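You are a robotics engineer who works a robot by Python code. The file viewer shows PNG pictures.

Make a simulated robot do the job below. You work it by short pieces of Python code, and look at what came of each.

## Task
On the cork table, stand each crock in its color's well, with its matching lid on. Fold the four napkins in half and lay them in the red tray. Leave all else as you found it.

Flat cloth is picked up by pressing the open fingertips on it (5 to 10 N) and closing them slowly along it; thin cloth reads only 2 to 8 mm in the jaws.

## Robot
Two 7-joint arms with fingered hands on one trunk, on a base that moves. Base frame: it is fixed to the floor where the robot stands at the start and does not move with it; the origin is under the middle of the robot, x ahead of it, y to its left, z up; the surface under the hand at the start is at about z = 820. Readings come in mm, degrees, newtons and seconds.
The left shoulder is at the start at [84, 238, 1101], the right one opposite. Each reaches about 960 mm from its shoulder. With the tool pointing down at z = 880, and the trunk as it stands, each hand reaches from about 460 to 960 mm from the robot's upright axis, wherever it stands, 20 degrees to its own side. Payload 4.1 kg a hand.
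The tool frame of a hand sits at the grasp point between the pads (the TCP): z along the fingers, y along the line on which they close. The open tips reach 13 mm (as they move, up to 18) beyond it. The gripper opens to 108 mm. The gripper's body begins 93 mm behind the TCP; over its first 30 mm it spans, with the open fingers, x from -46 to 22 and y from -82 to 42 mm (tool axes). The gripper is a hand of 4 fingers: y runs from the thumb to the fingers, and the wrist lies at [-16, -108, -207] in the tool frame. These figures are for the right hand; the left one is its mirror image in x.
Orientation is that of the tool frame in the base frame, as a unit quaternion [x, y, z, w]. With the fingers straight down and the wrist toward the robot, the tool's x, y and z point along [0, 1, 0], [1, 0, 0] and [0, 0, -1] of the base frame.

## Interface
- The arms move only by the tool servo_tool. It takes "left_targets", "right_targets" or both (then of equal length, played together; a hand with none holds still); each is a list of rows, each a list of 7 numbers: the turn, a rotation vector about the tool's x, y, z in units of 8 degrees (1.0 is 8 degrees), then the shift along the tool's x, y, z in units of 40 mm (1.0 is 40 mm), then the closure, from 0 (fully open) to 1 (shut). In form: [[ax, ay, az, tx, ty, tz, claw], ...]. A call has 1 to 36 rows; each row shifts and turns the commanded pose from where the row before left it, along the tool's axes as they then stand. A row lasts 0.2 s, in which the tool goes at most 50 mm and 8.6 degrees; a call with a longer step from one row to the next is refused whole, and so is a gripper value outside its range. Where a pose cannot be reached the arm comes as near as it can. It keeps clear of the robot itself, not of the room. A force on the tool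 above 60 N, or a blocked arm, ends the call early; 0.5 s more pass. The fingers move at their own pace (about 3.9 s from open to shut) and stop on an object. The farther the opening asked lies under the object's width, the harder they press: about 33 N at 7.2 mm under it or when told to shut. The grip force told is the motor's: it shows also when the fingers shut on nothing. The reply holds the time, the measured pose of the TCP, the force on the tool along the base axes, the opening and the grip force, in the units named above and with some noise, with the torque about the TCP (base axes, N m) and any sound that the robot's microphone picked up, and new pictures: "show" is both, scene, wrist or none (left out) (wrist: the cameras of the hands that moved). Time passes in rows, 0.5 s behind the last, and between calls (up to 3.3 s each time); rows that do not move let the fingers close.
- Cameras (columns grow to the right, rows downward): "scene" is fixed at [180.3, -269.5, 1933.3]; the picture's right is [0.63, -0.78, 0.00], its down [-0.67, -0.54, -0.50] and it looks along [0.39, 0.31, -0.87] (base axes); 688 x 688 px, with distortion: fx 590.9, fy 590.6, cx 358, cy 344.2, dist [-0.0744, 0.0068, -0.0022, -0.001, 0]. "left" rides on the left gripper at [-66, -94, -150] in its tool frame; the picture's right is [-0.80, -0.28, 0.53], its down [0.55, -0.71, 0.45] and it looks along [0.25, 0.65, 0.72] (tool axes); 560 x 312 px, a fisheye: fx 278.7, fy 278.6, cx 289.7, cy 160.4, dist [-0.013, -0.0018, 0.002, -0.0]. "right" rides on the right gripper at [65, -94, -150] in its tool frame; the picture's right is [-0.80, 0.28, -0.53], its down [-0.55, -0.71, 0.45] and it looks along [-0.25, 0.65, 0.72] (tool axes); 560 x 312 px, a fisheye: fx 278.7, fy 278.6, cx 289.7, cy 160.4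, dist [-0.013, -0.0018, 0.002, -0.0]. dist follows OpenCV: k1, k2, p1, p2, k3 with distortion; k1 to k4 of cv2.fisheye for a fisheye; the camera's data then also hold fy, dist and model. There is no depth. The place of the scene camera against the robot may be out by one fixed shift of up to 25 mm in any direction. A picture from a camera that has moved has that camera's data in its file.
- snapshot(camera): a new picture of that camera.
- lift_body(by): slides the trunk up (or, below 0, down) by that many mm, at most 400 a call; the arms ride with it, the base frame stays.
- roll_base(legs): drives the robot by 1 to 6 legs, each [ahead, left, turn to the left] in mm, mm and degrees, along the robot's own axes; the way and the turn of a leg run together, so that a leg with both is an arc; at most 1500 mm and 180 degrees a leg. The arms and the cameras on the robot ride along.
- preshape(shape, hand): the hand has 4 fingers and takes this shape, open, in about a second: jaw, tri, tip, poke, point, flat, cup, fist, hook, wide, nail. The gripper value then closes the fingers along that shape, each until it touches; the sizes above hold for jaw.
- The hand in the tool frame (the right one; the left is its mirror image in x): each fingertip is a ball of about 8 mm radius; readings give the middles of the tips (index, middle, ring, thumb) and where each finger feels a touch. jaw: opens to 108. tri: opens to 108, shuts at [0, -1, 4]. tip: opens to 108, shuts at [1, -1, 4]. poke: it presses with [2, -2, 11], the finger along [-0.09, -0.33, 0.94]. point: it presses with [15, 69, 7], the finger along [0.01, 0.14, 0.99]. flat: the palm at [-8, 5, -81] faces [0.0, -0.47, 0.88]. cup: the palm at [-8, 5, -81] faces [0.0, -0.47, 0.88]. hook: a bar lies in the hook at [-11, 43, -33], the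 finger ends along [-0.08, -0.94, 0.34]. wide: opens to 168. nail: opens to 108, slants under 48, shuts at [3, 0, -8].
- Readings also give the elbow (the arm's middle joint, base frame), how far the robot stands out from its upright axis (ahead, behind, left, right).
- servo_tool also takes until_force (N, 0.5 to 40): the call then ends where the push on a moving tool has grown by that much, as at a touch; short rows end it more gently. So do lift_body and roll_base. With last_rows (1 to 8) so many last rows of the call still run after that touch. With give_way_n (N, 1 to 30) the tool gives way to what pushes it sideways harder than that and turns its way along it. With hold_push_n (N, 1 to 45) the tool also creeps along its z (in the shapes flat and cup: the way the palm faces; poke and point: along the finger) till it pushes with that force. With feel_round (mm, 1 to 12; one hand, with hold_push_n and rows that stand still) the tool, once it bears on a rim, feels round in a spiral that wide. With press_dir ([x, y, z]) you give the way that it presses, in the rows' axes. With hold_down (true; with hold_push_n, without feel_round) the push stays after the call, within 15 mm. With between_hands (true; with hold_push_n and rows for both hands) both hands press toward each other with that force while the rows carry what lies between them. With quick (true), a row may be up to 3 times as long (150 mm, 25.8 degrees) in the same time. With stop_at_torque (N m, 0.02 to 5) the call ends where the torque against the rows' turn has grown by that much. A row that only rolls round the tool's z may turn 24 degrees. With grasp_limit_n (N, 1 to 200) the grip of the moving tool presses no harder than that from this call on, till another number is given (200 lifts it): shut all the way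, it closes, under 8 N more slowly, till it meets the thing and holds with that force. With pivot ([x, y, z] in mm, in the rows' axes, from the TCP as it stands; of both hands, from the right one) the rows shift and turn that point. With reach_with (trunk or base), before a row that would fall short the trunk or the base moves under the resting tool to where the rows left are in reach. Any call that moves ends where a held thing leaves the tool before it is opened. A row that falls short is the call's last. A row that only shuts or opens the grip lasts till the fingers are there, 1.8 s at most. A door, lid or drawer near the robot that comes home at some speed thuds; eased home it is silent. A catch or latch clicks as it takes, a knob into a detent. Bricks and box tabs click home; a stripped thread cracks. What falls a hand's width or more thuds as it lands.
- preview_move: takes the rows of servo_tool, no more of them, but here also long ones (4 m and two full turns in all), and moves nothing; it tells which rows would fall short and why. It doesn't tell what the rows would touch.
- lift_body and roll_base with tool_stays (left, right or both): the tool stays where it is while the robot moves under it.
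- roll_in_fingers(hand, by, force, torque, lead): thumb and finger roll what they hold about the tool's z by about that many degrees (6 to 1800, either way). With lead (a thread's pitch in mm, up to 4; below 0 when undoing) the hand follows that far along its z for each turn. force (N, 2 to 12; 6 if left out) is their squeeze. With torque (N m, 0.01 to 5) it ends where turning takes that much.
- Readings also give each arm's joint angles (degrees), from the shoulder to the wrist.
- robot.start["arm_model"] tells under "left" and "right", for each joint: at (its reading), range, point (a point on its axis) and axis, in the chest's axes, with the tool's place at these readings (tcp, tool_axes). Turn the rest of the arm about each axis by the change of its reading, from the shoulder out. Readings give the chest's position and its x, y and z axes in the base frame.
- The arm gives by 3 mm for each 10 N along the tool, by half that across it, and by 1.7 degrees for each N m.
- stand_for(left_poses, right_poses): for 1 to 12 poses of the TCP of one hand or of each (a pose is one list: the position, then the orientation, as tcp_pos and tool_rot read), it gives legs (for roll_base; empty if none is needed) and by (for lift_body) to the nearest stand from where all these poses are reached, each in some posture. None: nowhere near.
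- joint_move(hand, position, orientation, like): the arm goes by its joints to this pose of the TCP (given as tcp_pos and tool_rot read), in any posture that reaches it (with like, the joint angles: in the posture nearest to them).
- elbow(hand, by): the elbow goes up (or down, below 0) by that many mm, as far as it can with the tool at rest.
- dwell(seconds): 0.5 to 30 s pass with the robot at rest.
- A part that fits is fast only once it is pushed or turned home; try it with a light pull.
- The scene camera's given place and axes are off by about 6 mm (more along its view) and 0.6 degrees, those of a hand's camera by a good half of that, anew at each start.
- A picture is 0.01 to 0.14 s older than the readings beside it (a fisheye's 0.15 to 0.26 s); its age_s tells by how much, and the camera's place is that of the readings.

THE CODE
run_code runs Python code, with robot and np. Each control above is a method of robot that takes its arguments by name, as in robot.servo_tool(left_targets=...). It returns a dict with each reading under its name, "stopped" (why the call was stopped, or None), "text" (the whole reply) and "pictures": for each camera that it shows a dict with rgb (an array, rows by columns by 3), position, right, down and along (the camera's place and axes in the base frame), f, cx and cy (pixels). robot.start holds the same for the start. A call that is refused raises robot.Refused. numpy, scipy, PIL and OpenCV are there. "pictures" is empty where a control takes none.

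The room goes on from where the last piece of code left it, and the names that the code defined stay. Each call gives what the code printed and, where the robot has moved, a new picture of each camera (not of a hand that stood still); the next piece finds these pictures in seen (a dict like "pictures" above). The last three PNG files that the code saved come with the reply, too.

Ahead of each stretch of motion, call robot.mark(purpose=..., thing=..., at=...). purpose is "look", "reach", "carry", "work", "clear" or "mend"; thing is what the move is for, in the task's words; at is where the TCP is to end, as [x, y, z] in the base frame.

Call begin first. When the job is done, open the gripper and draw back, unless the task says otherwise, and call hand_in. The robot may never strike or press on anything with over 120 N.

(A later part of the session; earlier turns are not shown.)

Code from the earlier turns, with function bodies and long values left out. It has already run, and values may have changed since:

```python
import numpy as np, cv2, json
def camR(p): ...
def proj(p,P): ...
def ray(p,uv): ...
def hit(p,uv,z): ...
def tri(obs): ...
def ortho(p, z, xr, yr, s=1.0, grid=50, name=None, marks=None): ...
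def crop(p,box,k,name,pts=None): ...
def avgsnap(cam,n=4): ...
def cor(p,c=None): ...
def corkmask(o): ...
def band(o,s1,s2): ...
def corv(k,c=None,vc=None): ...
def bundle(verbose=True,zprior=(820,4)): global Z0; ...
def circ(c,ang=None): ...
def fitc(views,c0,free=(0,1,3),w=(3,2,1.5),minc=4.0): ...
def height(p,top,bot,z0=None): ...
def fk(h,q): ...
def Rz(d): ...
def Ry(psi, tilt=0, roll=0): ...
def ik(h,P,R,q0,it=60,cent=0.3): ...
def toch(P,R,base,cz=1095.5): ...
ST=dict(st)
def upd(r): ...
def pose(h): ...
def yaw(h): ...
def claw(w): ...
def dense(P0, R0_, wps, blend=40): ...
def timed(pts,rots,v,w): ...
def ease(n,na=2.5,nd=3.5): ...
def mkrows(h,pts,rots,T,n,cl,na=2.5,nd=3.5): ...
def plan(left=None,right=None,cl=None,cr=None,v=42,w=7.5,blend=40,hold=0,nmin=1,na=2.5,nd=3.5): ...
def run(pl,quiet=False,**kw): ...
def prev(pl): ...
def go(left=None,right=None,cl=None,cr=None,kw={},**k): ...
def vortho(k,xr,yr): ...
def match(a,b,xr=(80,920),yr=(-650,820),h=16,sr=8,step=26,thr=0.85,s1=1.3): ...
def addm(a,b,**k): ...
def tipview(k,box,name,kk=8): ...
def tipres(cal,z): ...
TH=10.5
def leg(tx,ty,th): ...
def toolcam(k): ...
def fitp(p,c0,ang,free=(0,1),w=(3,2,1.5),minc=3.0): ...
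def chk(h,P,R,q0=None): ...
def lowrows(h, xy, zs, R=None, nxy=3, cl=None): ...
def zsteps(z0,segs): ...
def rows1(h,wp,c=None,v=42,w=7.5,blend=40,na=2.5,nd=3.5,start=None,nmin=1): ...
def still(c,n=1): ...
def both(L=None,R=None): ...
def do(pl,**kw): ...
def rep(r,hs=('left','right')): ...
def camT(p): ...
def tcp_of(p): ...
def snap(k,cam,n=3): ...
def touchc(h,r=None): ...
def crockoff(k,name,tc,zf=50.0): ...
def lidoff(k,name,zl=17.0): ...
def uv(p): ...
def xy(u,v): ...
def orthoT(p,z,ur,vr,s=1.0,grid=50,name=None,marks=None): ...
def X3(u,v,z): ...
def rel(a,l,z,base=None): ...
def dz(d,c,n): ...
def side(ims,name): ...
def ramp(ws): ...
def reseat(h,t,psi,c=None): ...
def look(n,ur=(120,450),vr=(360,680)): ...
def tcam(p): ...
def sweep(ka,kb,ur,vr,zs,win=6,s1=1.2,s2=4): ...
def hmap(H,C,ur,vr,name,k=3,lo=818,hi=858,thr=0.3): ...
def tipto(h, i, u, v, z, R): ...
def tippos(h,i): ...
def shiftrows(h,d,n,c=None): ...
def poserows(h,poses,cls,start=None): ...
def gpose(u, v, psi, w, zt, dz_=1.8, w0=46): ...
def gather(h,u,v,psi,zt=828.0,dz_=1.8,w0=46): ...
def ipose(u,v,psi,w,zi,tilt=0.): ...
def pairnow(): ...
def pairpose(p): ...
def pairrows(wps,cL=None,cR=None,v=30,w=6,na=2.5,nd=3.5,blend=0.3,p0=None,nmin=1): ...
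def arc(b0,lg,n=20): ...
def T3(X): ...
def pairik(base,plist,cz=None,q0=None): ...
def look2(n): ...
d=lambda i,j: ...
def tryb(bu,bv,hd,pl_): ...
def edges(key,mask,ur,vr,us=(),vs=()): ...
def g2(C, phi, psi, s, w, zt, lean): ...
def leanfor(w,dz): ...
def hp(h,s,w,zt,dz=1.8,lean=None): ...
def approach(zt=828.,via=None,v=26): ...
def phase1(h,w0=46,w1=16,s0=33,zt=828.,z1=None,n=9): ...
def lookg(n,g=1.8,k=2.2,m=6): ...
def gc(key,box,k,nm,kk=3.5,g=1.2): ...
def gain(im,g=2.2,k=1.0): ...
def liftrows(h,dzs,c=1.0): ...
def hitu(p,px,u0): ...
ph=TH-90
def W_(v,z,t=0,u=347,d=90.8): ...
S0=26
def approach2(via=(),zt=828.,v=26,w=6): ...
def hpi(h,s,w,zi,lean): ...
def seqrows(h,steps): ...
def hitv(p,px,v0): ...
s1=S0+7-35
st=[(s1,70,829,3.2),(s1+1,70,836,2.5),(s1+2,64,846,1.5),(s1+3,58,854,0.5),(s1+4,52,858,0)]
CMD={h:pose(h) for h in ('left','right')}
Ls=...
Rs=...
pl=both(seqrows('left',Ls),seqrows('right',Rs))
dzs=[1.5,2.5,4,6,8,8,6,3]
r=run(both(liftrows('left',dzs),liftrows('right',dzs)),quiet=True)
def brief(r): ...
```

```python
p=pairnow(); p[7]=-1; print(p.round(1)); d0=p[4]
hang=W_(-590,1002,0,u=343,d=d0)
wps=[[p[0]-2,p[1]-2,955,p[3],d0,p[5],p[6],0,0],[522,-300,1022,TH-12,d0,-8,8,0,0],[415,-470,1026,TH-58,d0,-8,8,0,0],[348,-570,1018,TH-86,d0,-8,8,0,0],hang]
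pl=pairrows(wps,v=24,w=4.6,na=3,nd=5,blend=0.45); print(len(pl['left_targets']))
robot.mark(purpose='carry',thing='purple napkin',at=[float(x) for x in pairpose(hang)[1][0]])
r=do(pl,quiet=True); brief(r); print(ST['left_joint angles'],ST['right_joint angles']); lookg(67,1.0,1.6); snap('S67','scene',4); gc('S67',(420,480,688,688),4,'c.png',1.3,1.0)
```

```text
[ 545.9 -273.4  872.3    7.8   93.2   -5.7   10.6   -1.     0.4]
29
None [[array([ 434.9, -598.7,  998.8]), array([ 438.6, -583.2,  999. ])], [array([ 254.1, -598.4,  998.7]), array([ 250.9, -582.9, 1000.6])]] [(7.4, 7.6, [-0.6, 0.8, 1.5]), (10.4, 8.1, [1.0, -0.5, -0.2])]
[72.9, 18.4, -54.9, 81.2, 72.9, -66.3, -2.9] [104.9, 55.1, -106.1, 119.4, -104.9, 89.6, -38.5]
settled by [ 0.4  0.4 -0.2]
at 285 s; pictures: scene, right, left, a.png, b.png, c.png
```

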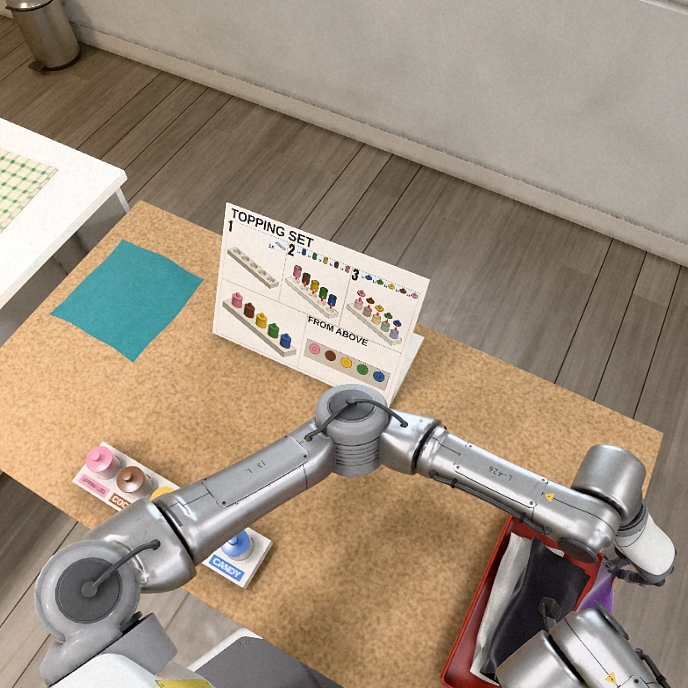

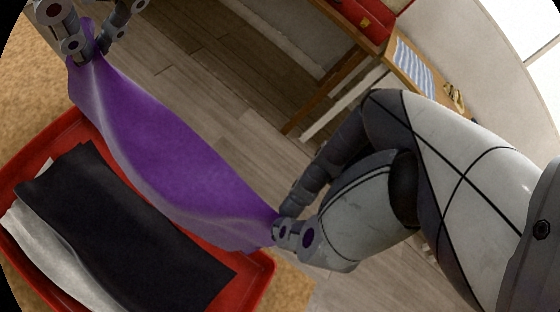

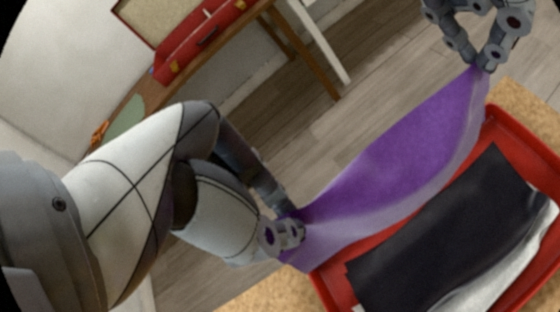

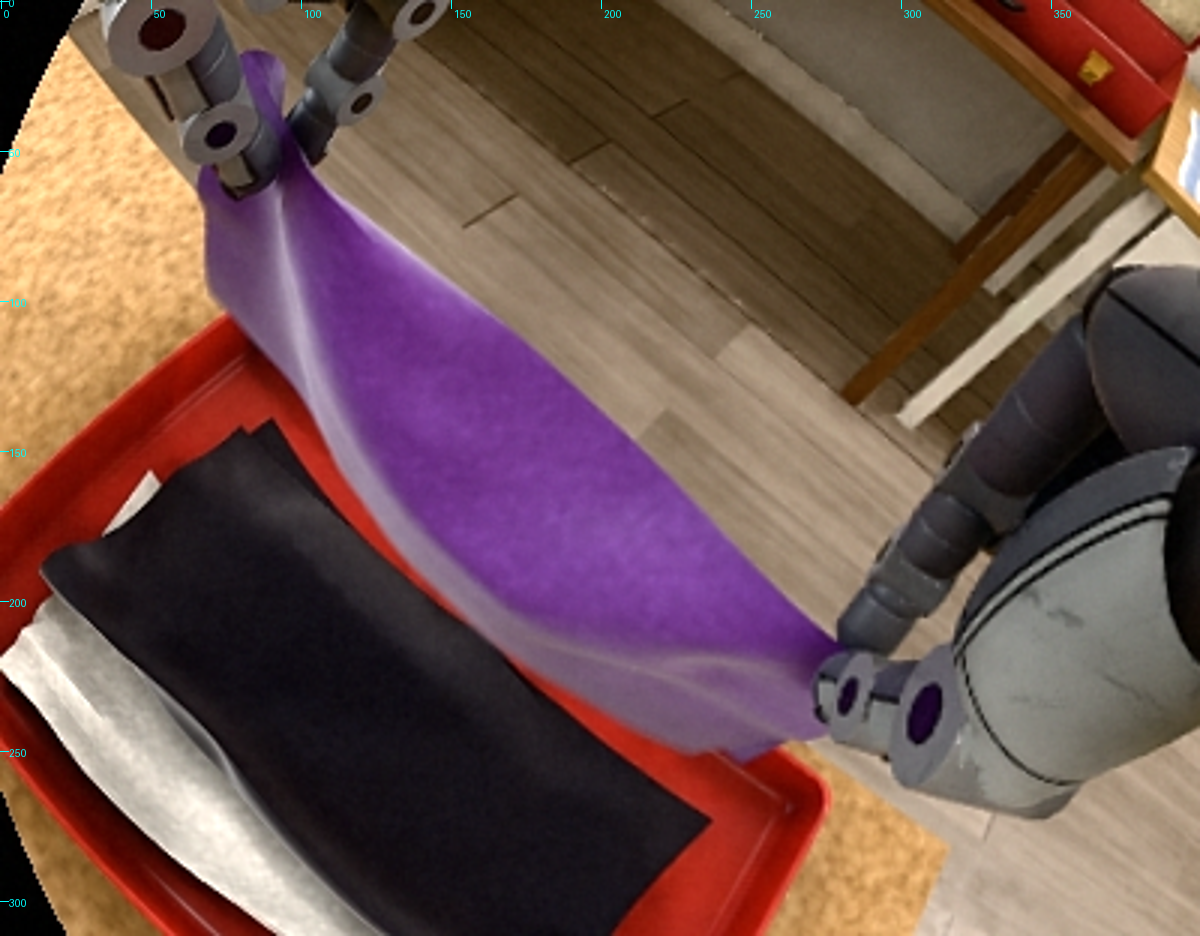

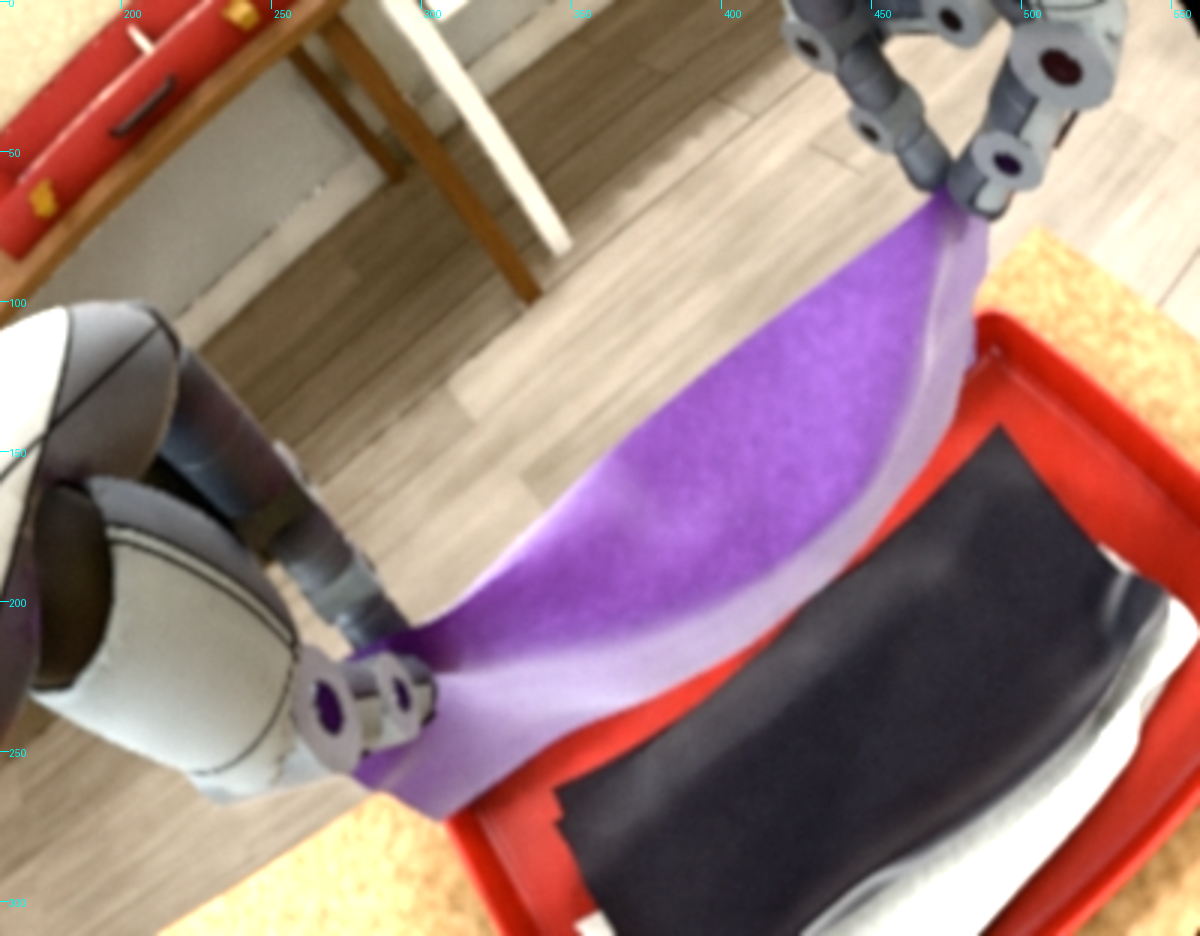

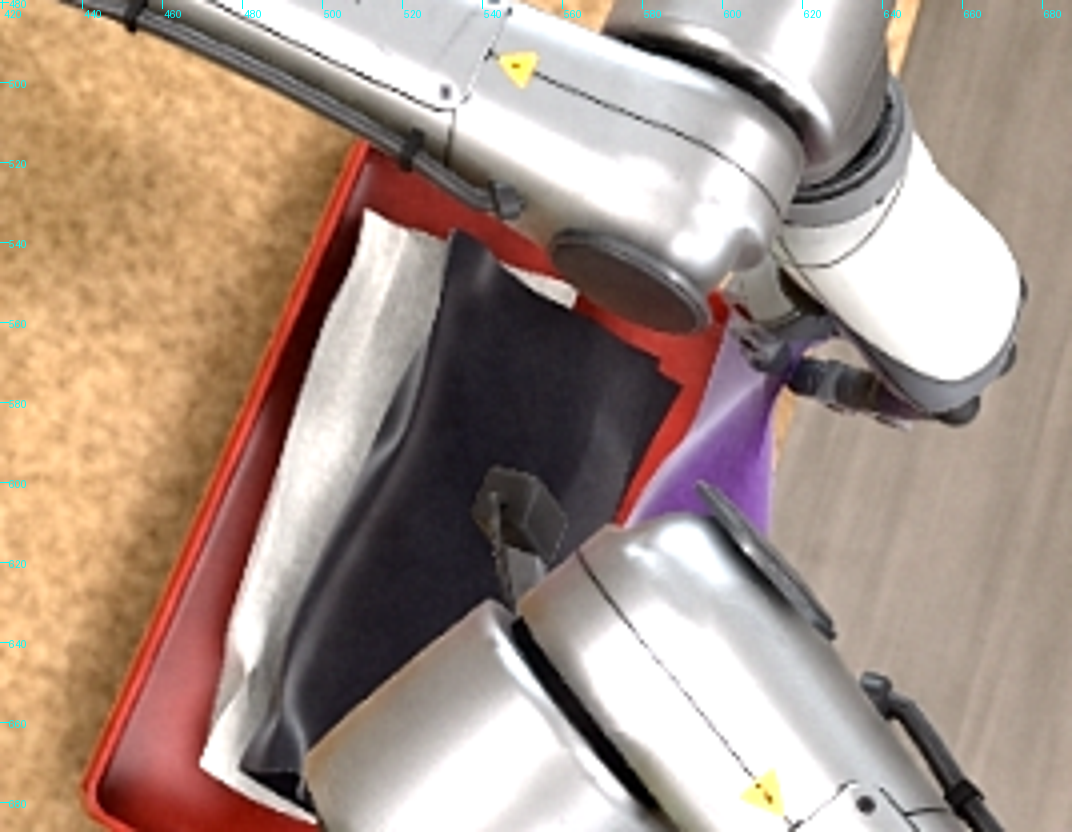

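```python
A,B=corv('R67'),corv('L67')
for a,b in [((70,98),(307,273)),((232,251),(478,140)),((249,254),(485,120)),((175,225),(440,190)),((95,125),(345,246))]:
    X,e=tri([(A,a),(B,b)]); print(T3(X),e)
gc('R67',(190,200,300,290),9,'a.png',1.8,1.0); gc('L67',(430,50,520,180),7,'b.png',1.5,1.0)
for a,b in [((237,273),(493,142)),((91,140),(345,263)),((81,143),(345,274))]:
    X,e=tri([(A,a),(B,b)]); print('black',T3(X),e)
```

```text
[ 486.6 -594.   893.3] [array([-0.3,  0.3]), array([-0.3, -0.4])]
[ 240.4 -604.6  848.9] [array([-1. ,  1.3]), array([-1. , -1.2])]
[ 230.  -602.   881.1] [array([-0.5,  0.7]), array([-0.6, -0.6])]
[ 310.2 -604.3  805.5] [array([ 0.4, -0.6]), array([0.5, 0.5])]
[ 435.2 -591.5  899.8] [array([-0.4,  0.4]), array([-0.3, -0.4])]
black [ 213.3 -597.5  817. ] [array([-0.2,  0.4]), array([-0.3, -0.3])]
black [ 463.1 -603.6  822.8] [array([-0.3,  0.3]), array([-0.3, -0.3])]
black [ 471.4 -592.2  819.1] [array([-0.2,  0.2]), array([-0.2, -0.2])]
at 285 s; pictures: a.png, b.png
```

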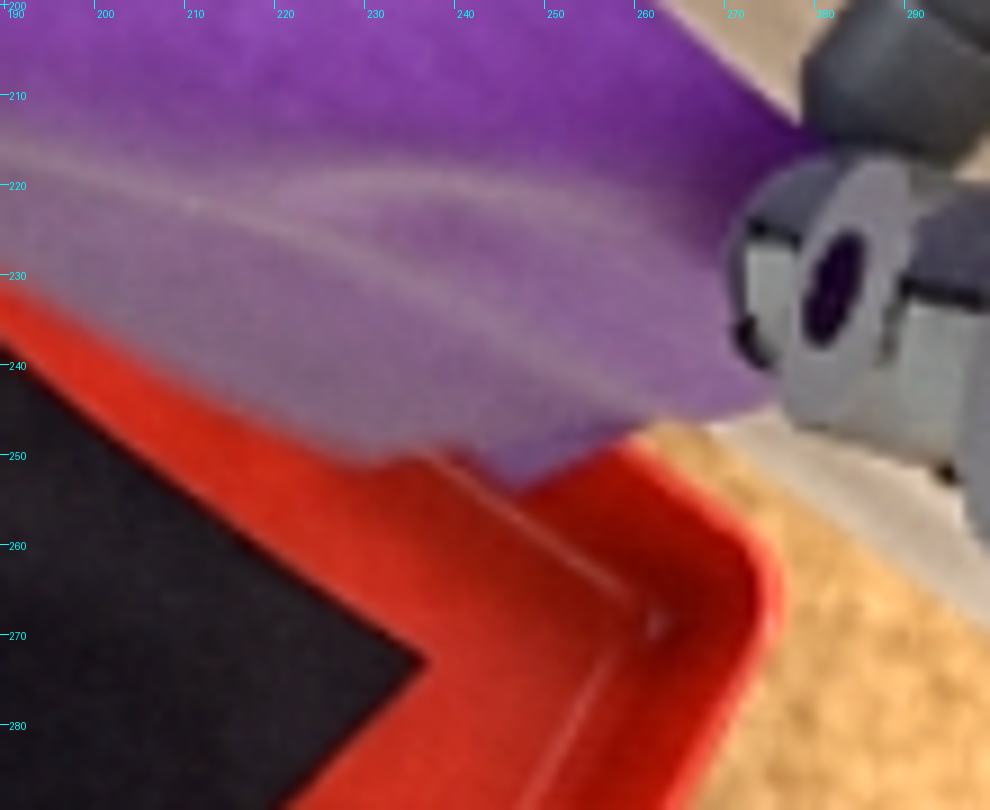

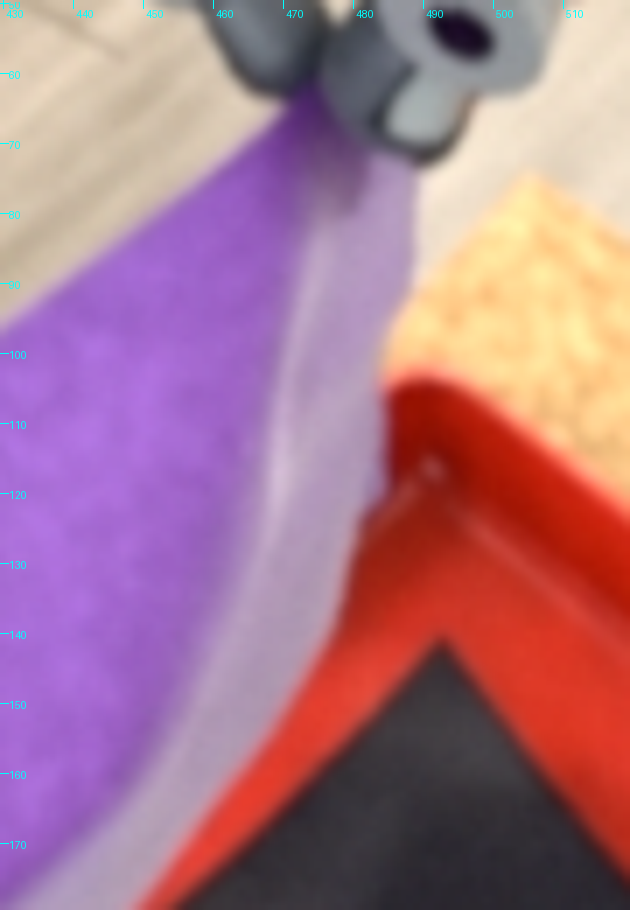

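```python
def W2(v,z,t=0,dz=0,dph=0,u=330): return [u,v,z,ph+dph,d0,-8,8,t,dz]
end=W2(-483,868,14,0,-3.5)
pl=pairrows([W2(-592,976,0,-7),W2(-583,961,0,-8),W2(-584,941,0,-8),W2(-547,908,5,-6,-1),W2(-508,881,11,-2,-2.5),end],v=11,w=4,nd=3,blend=0.4)
print(len(pl['left_targets']))
robot.mark(purpose='carry',thing='purple napkin',at=[float(x) for x in pairpose(end)[1][0]])
r=do(pl,quiet=True); brief(r); print(ST['left_joint angles'],ST['right_joint angles']); lookg(68,1.0,1.6); snap('S68','scene',4); gc('S68',(420,480,688,688),4,'c.png',1.3,1.0)
```

```text
22
None [[array([ 419.1, -496.8,  867.4]), array([ 423.8, -482.1,  863.9])], [array([ 239.8, -485. ,  867.5]), array([ 237.7, -469.3,  865.6])]] [(7.6, 8.1, [1.3, 1.1, 0.8]), (10.4, 8.1, [0.2, -0.4, 0.0])]
[49.1, 31.2, -56.0, 99.8, 66.5, -47.5, -13.3] [97.6, 17.8, -115.5, 107.9, -103.2, 97.6, -8.3]
settled by [ 0.3  0.3 -0.1]
settled by [ 0.5 -0.2 -0.1]
at 291 s; pictures: scene, right, left, a.png, b.png, c.png
```

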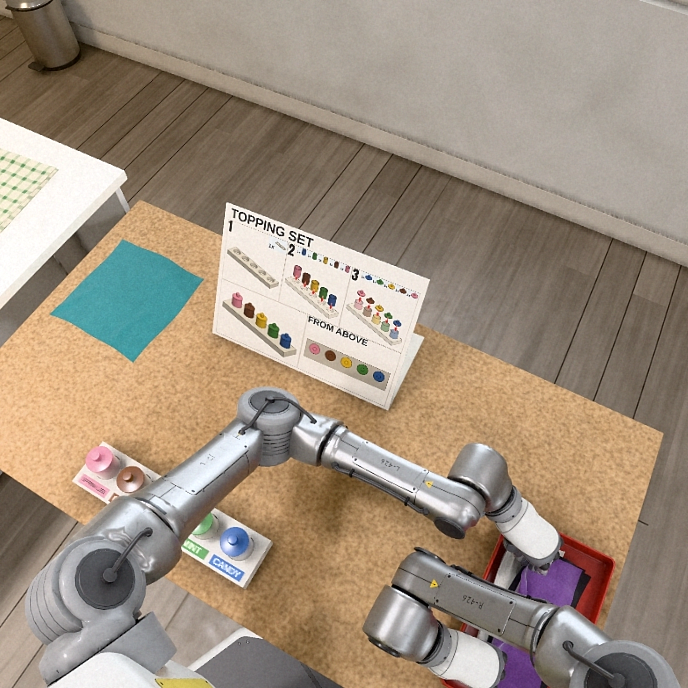

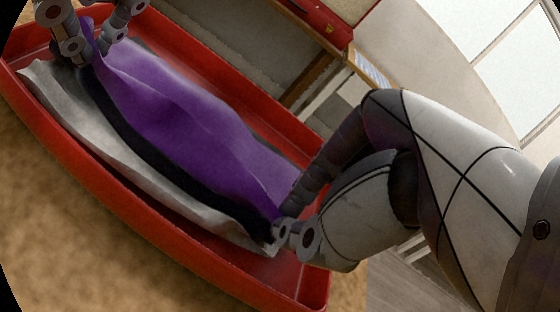

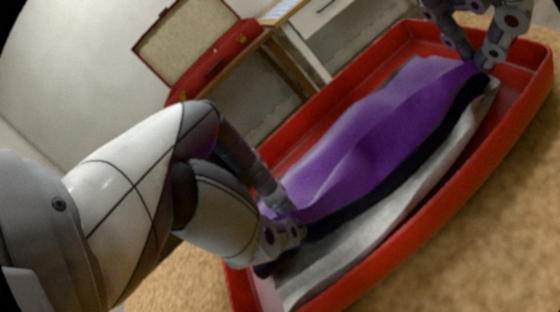

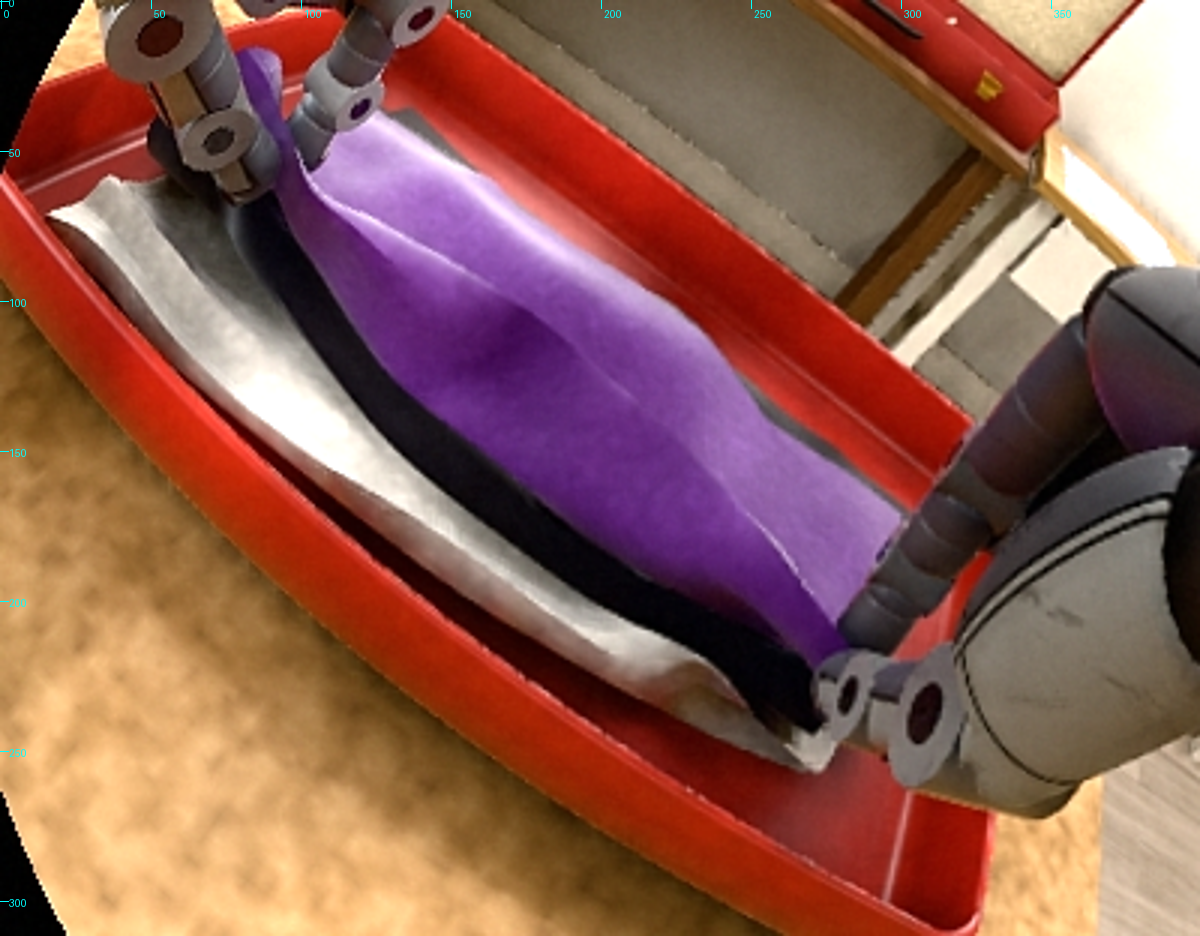

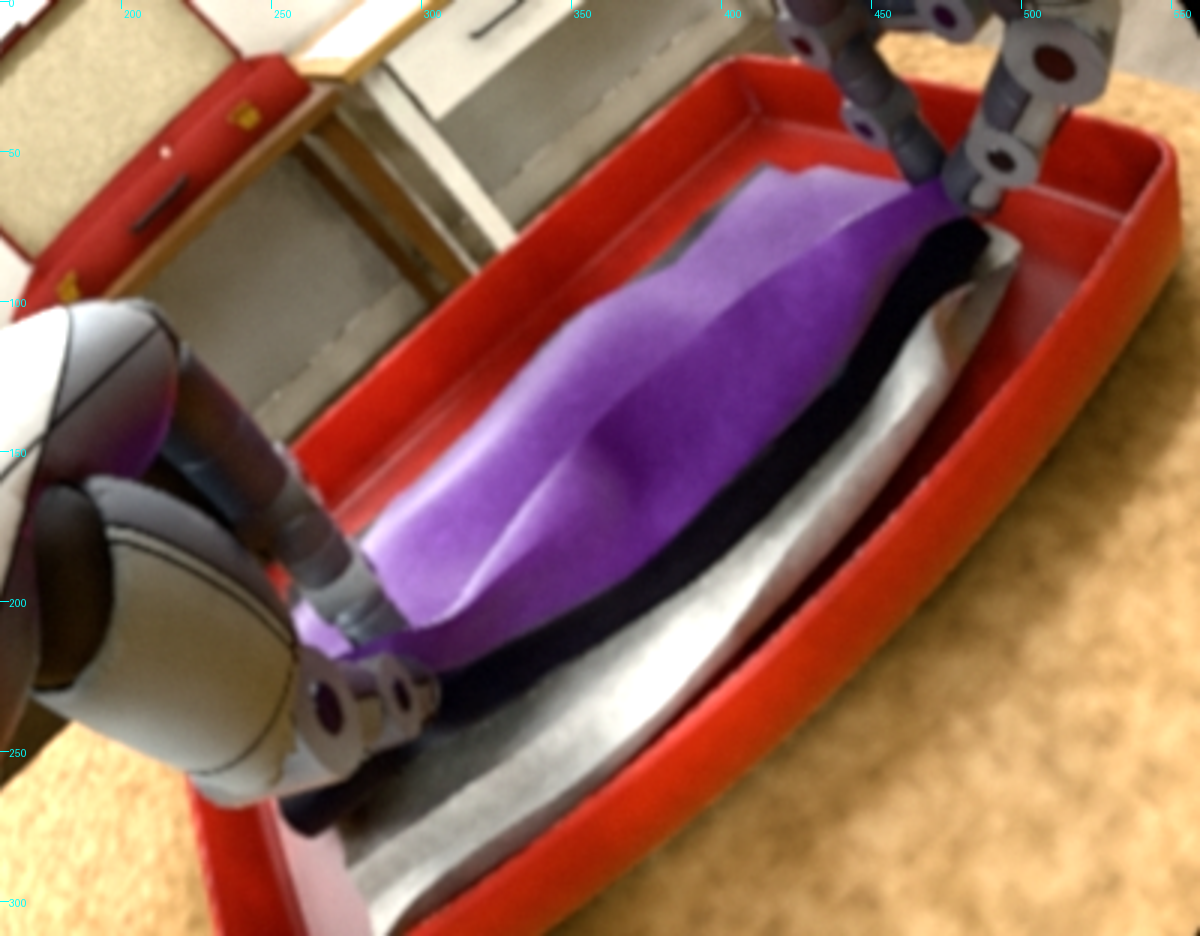

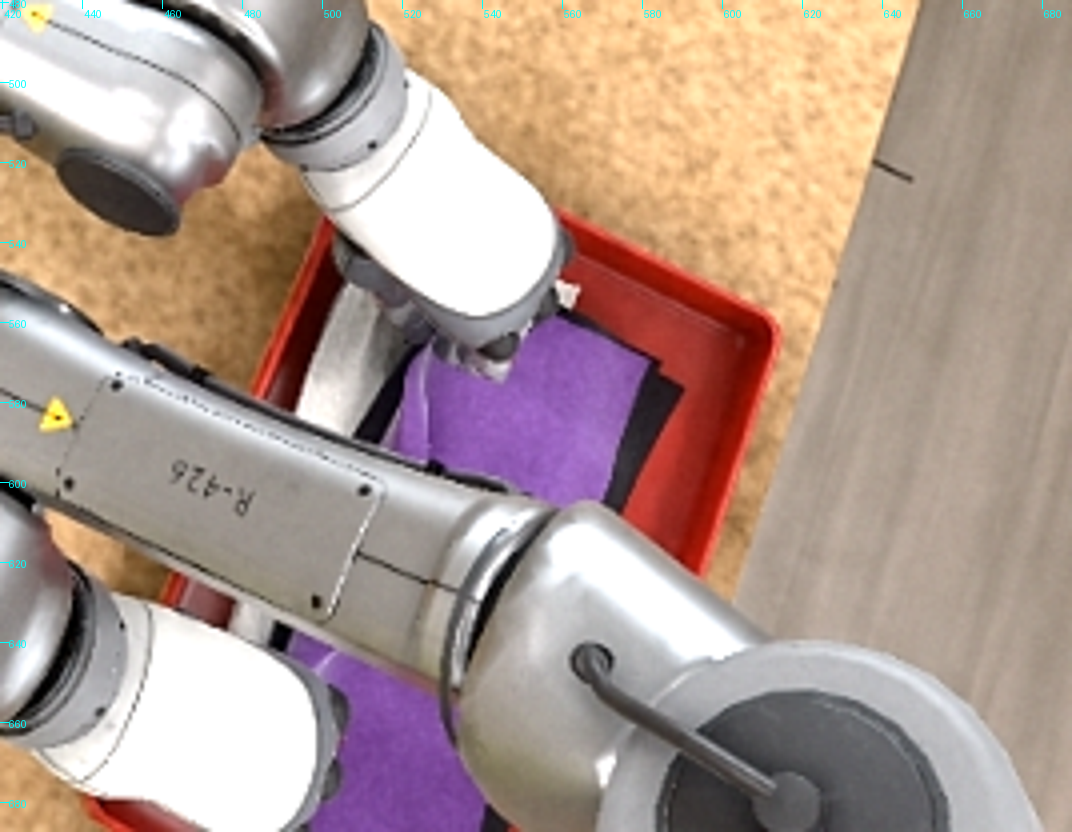

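```python
side([gain(orthoT(corv(k),840,(170,520),(-650,-410),2.2),1.0,1.5) for k in ('L68','R68','S68')],'a.png')
A,B=corv('R68'),corv('L68')
for a,b in [((178,102),(357,140)),((228,104),(358,100))]:
    X,e=tri([(A,a),(B,b)]); print(T3(X),e)
for p_ in [(417,56),(433,56)]: print([T3(hit(B,p_,z)) for z in (826,832,838)])
H,C=sweep('L68','R68',(230,460),(-630,-440),np.arange(818,885,1.5),win=5)
hmap(H,C,(230,460),(-630,-440),'c.png',k=4,lo=820,hi=880,thr=0.25)
```

```text
[ 348.1 -514.8  858.3] [array([-0.1,  0.1]), array([-0.1, -0.1])]
[ 319.2 -552.5  860. ] [array([-0.2,  0.2]), array([-0.2, -0.2])]
[array([ 219.3, -588.2,  826. ]), array([ 224.9, -579.6,  832. ]), array([ 230.5, -571. ,  838. ])]
[array([ 212.8, -567.5,  826. ]), array([ 218.7, -559.6,  832. ]), array([ 224.5, -551.7,  838. ])]
at 291 s; pictures: a.png, c.png
```

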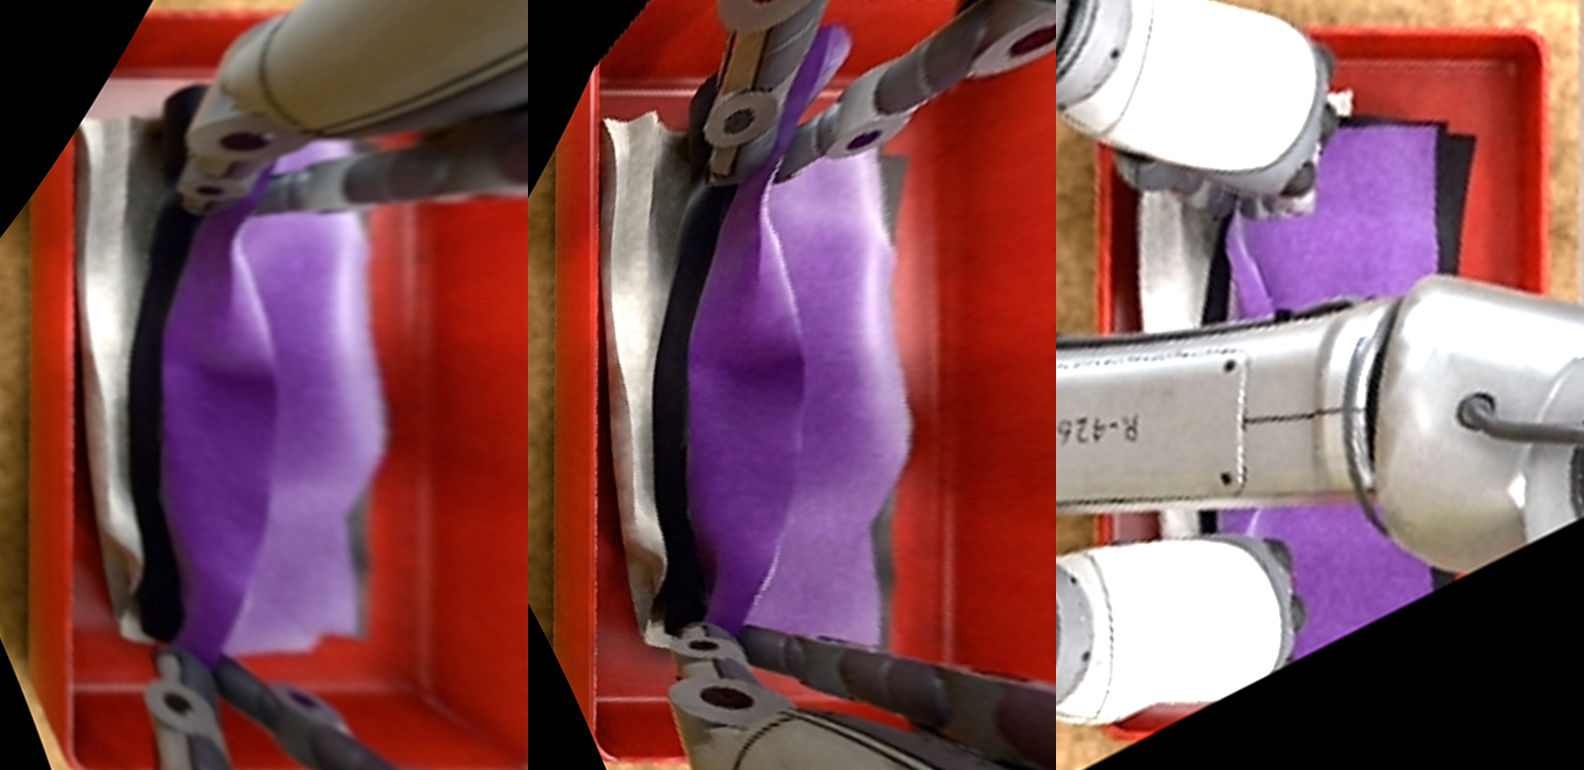

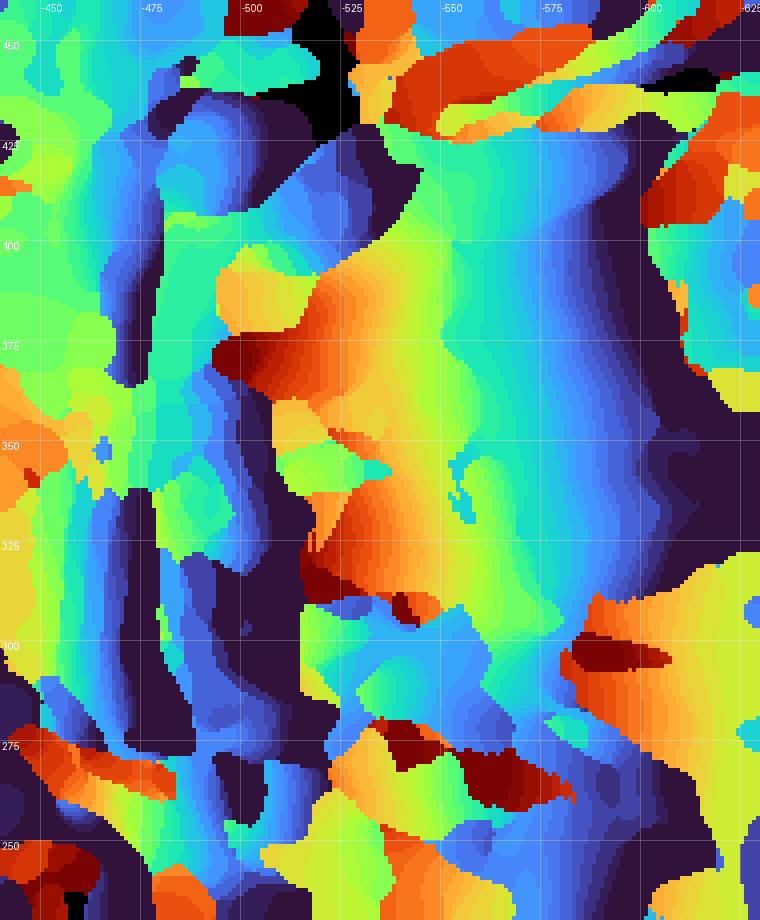

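```python
snap('L69','left',10); snap('R69','right',10); snap('S69','scene',10)
gc('L69',(390,35,490,115),10,'a.png',1.5,1.0); gc('R69',(60,5,190,95),8,'b.png',1.3,1.0); gc('S69',(480,540,610,688),7,'c.png',1.3,1.0)
```

```text
at 291 s; pictures: a.png, b.png, c.png
```

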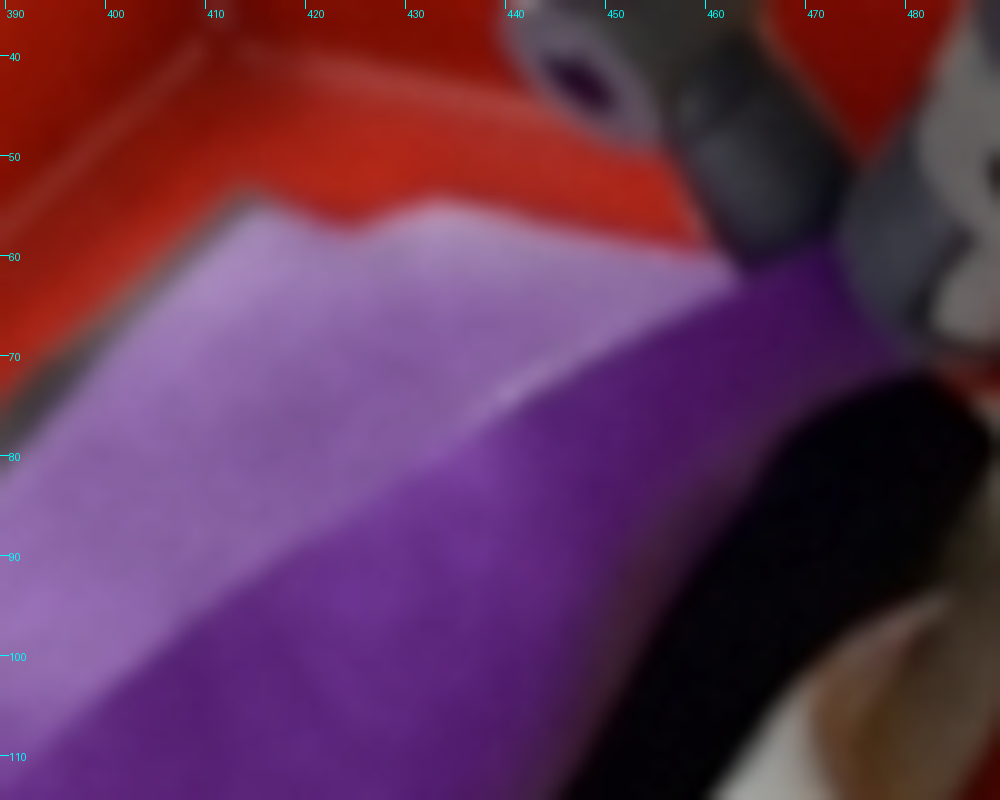

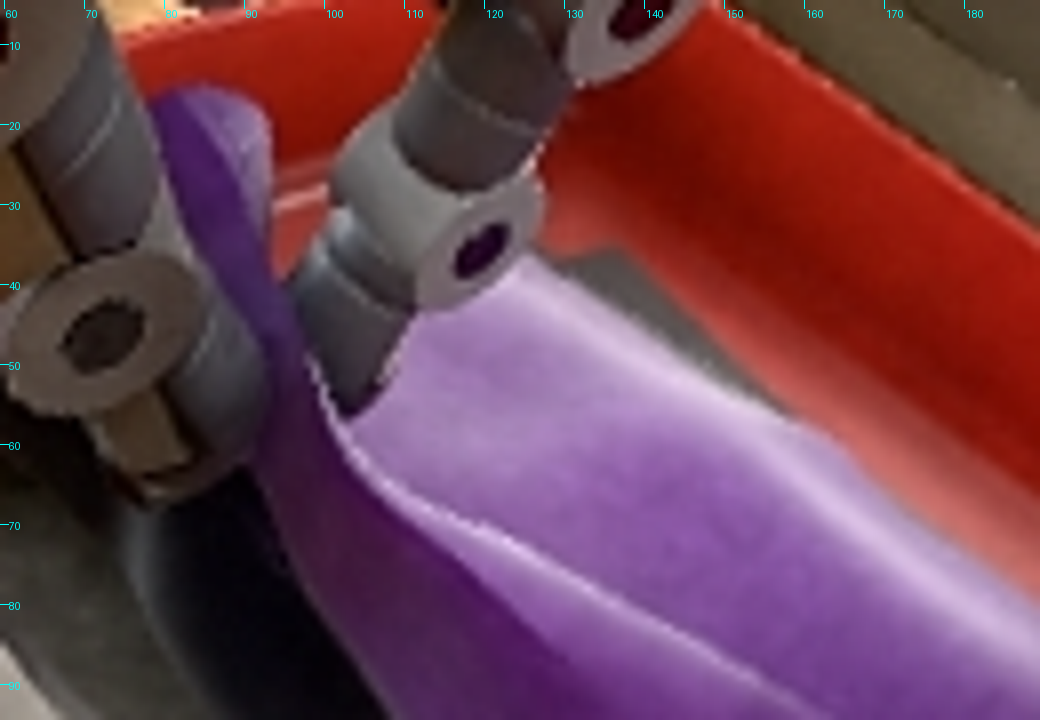

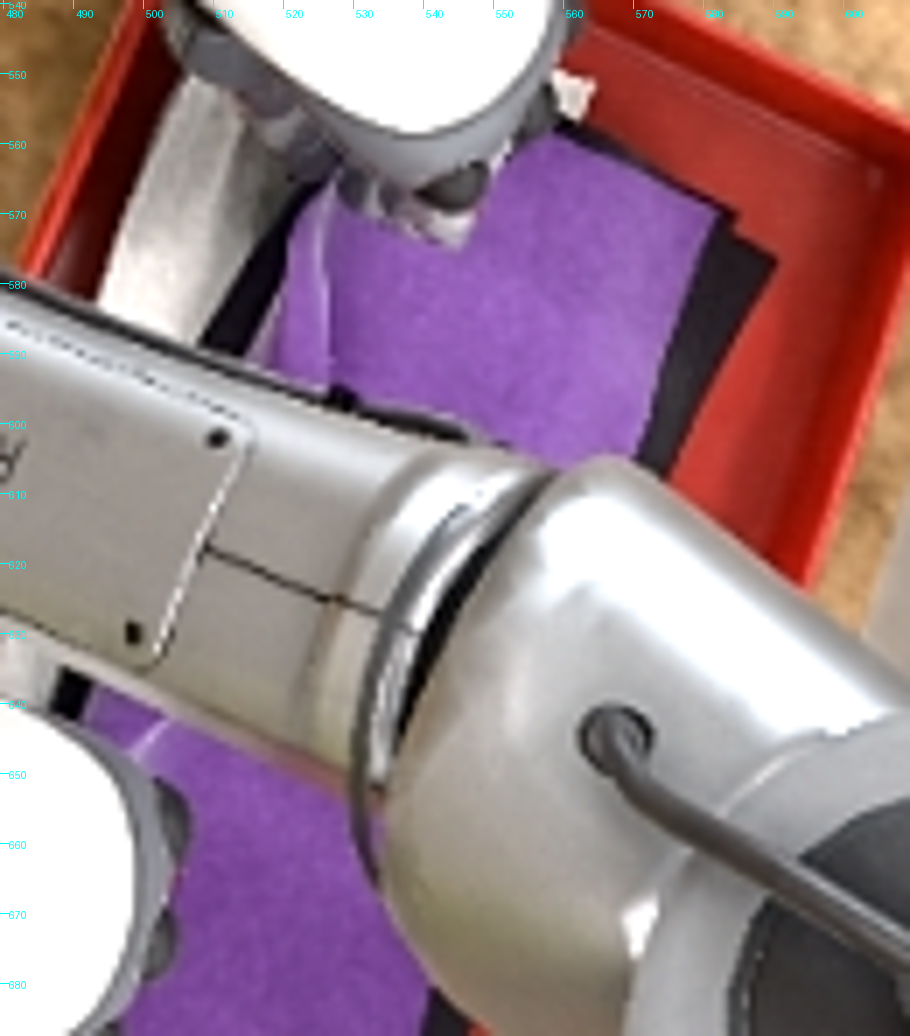

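```python
p=pairnow(); p[7]=14
a=W2(-464,869,15,0,-2); a[4]=d0+1; a2=list(a); a2[1]-=6; a2[2]+=3
pl0=pairrows([a],p0=p,v=7,na=1.5,nd=1.5)
robot.mark(purpose='carry',thing='purple napkin',at=[float(x) for x in pairpose(a)[1][0]])
r=do(pl0,quiet=True); brief(r); lookg(70,1.0,1.6)
```

```text
None [[array([ 420. , -474.5,  867.8]), array([ 424.2, -459.7,  864. ])], [array([ 238.3, -469.1,  868.2]), array([ 235.8, -453.5,  865.9])]] [(7.6, 7.9, [-0.1, -1.1, -1.0]), (10.4, 8.0, [0.2, -0.9, -1.1])]
settled by [ 0.4  0.2 -0.6]
settled by [ 0.5 -0.4 -0.1]
at 292 s; pictures: scene, right, left, a.png, b.png
```

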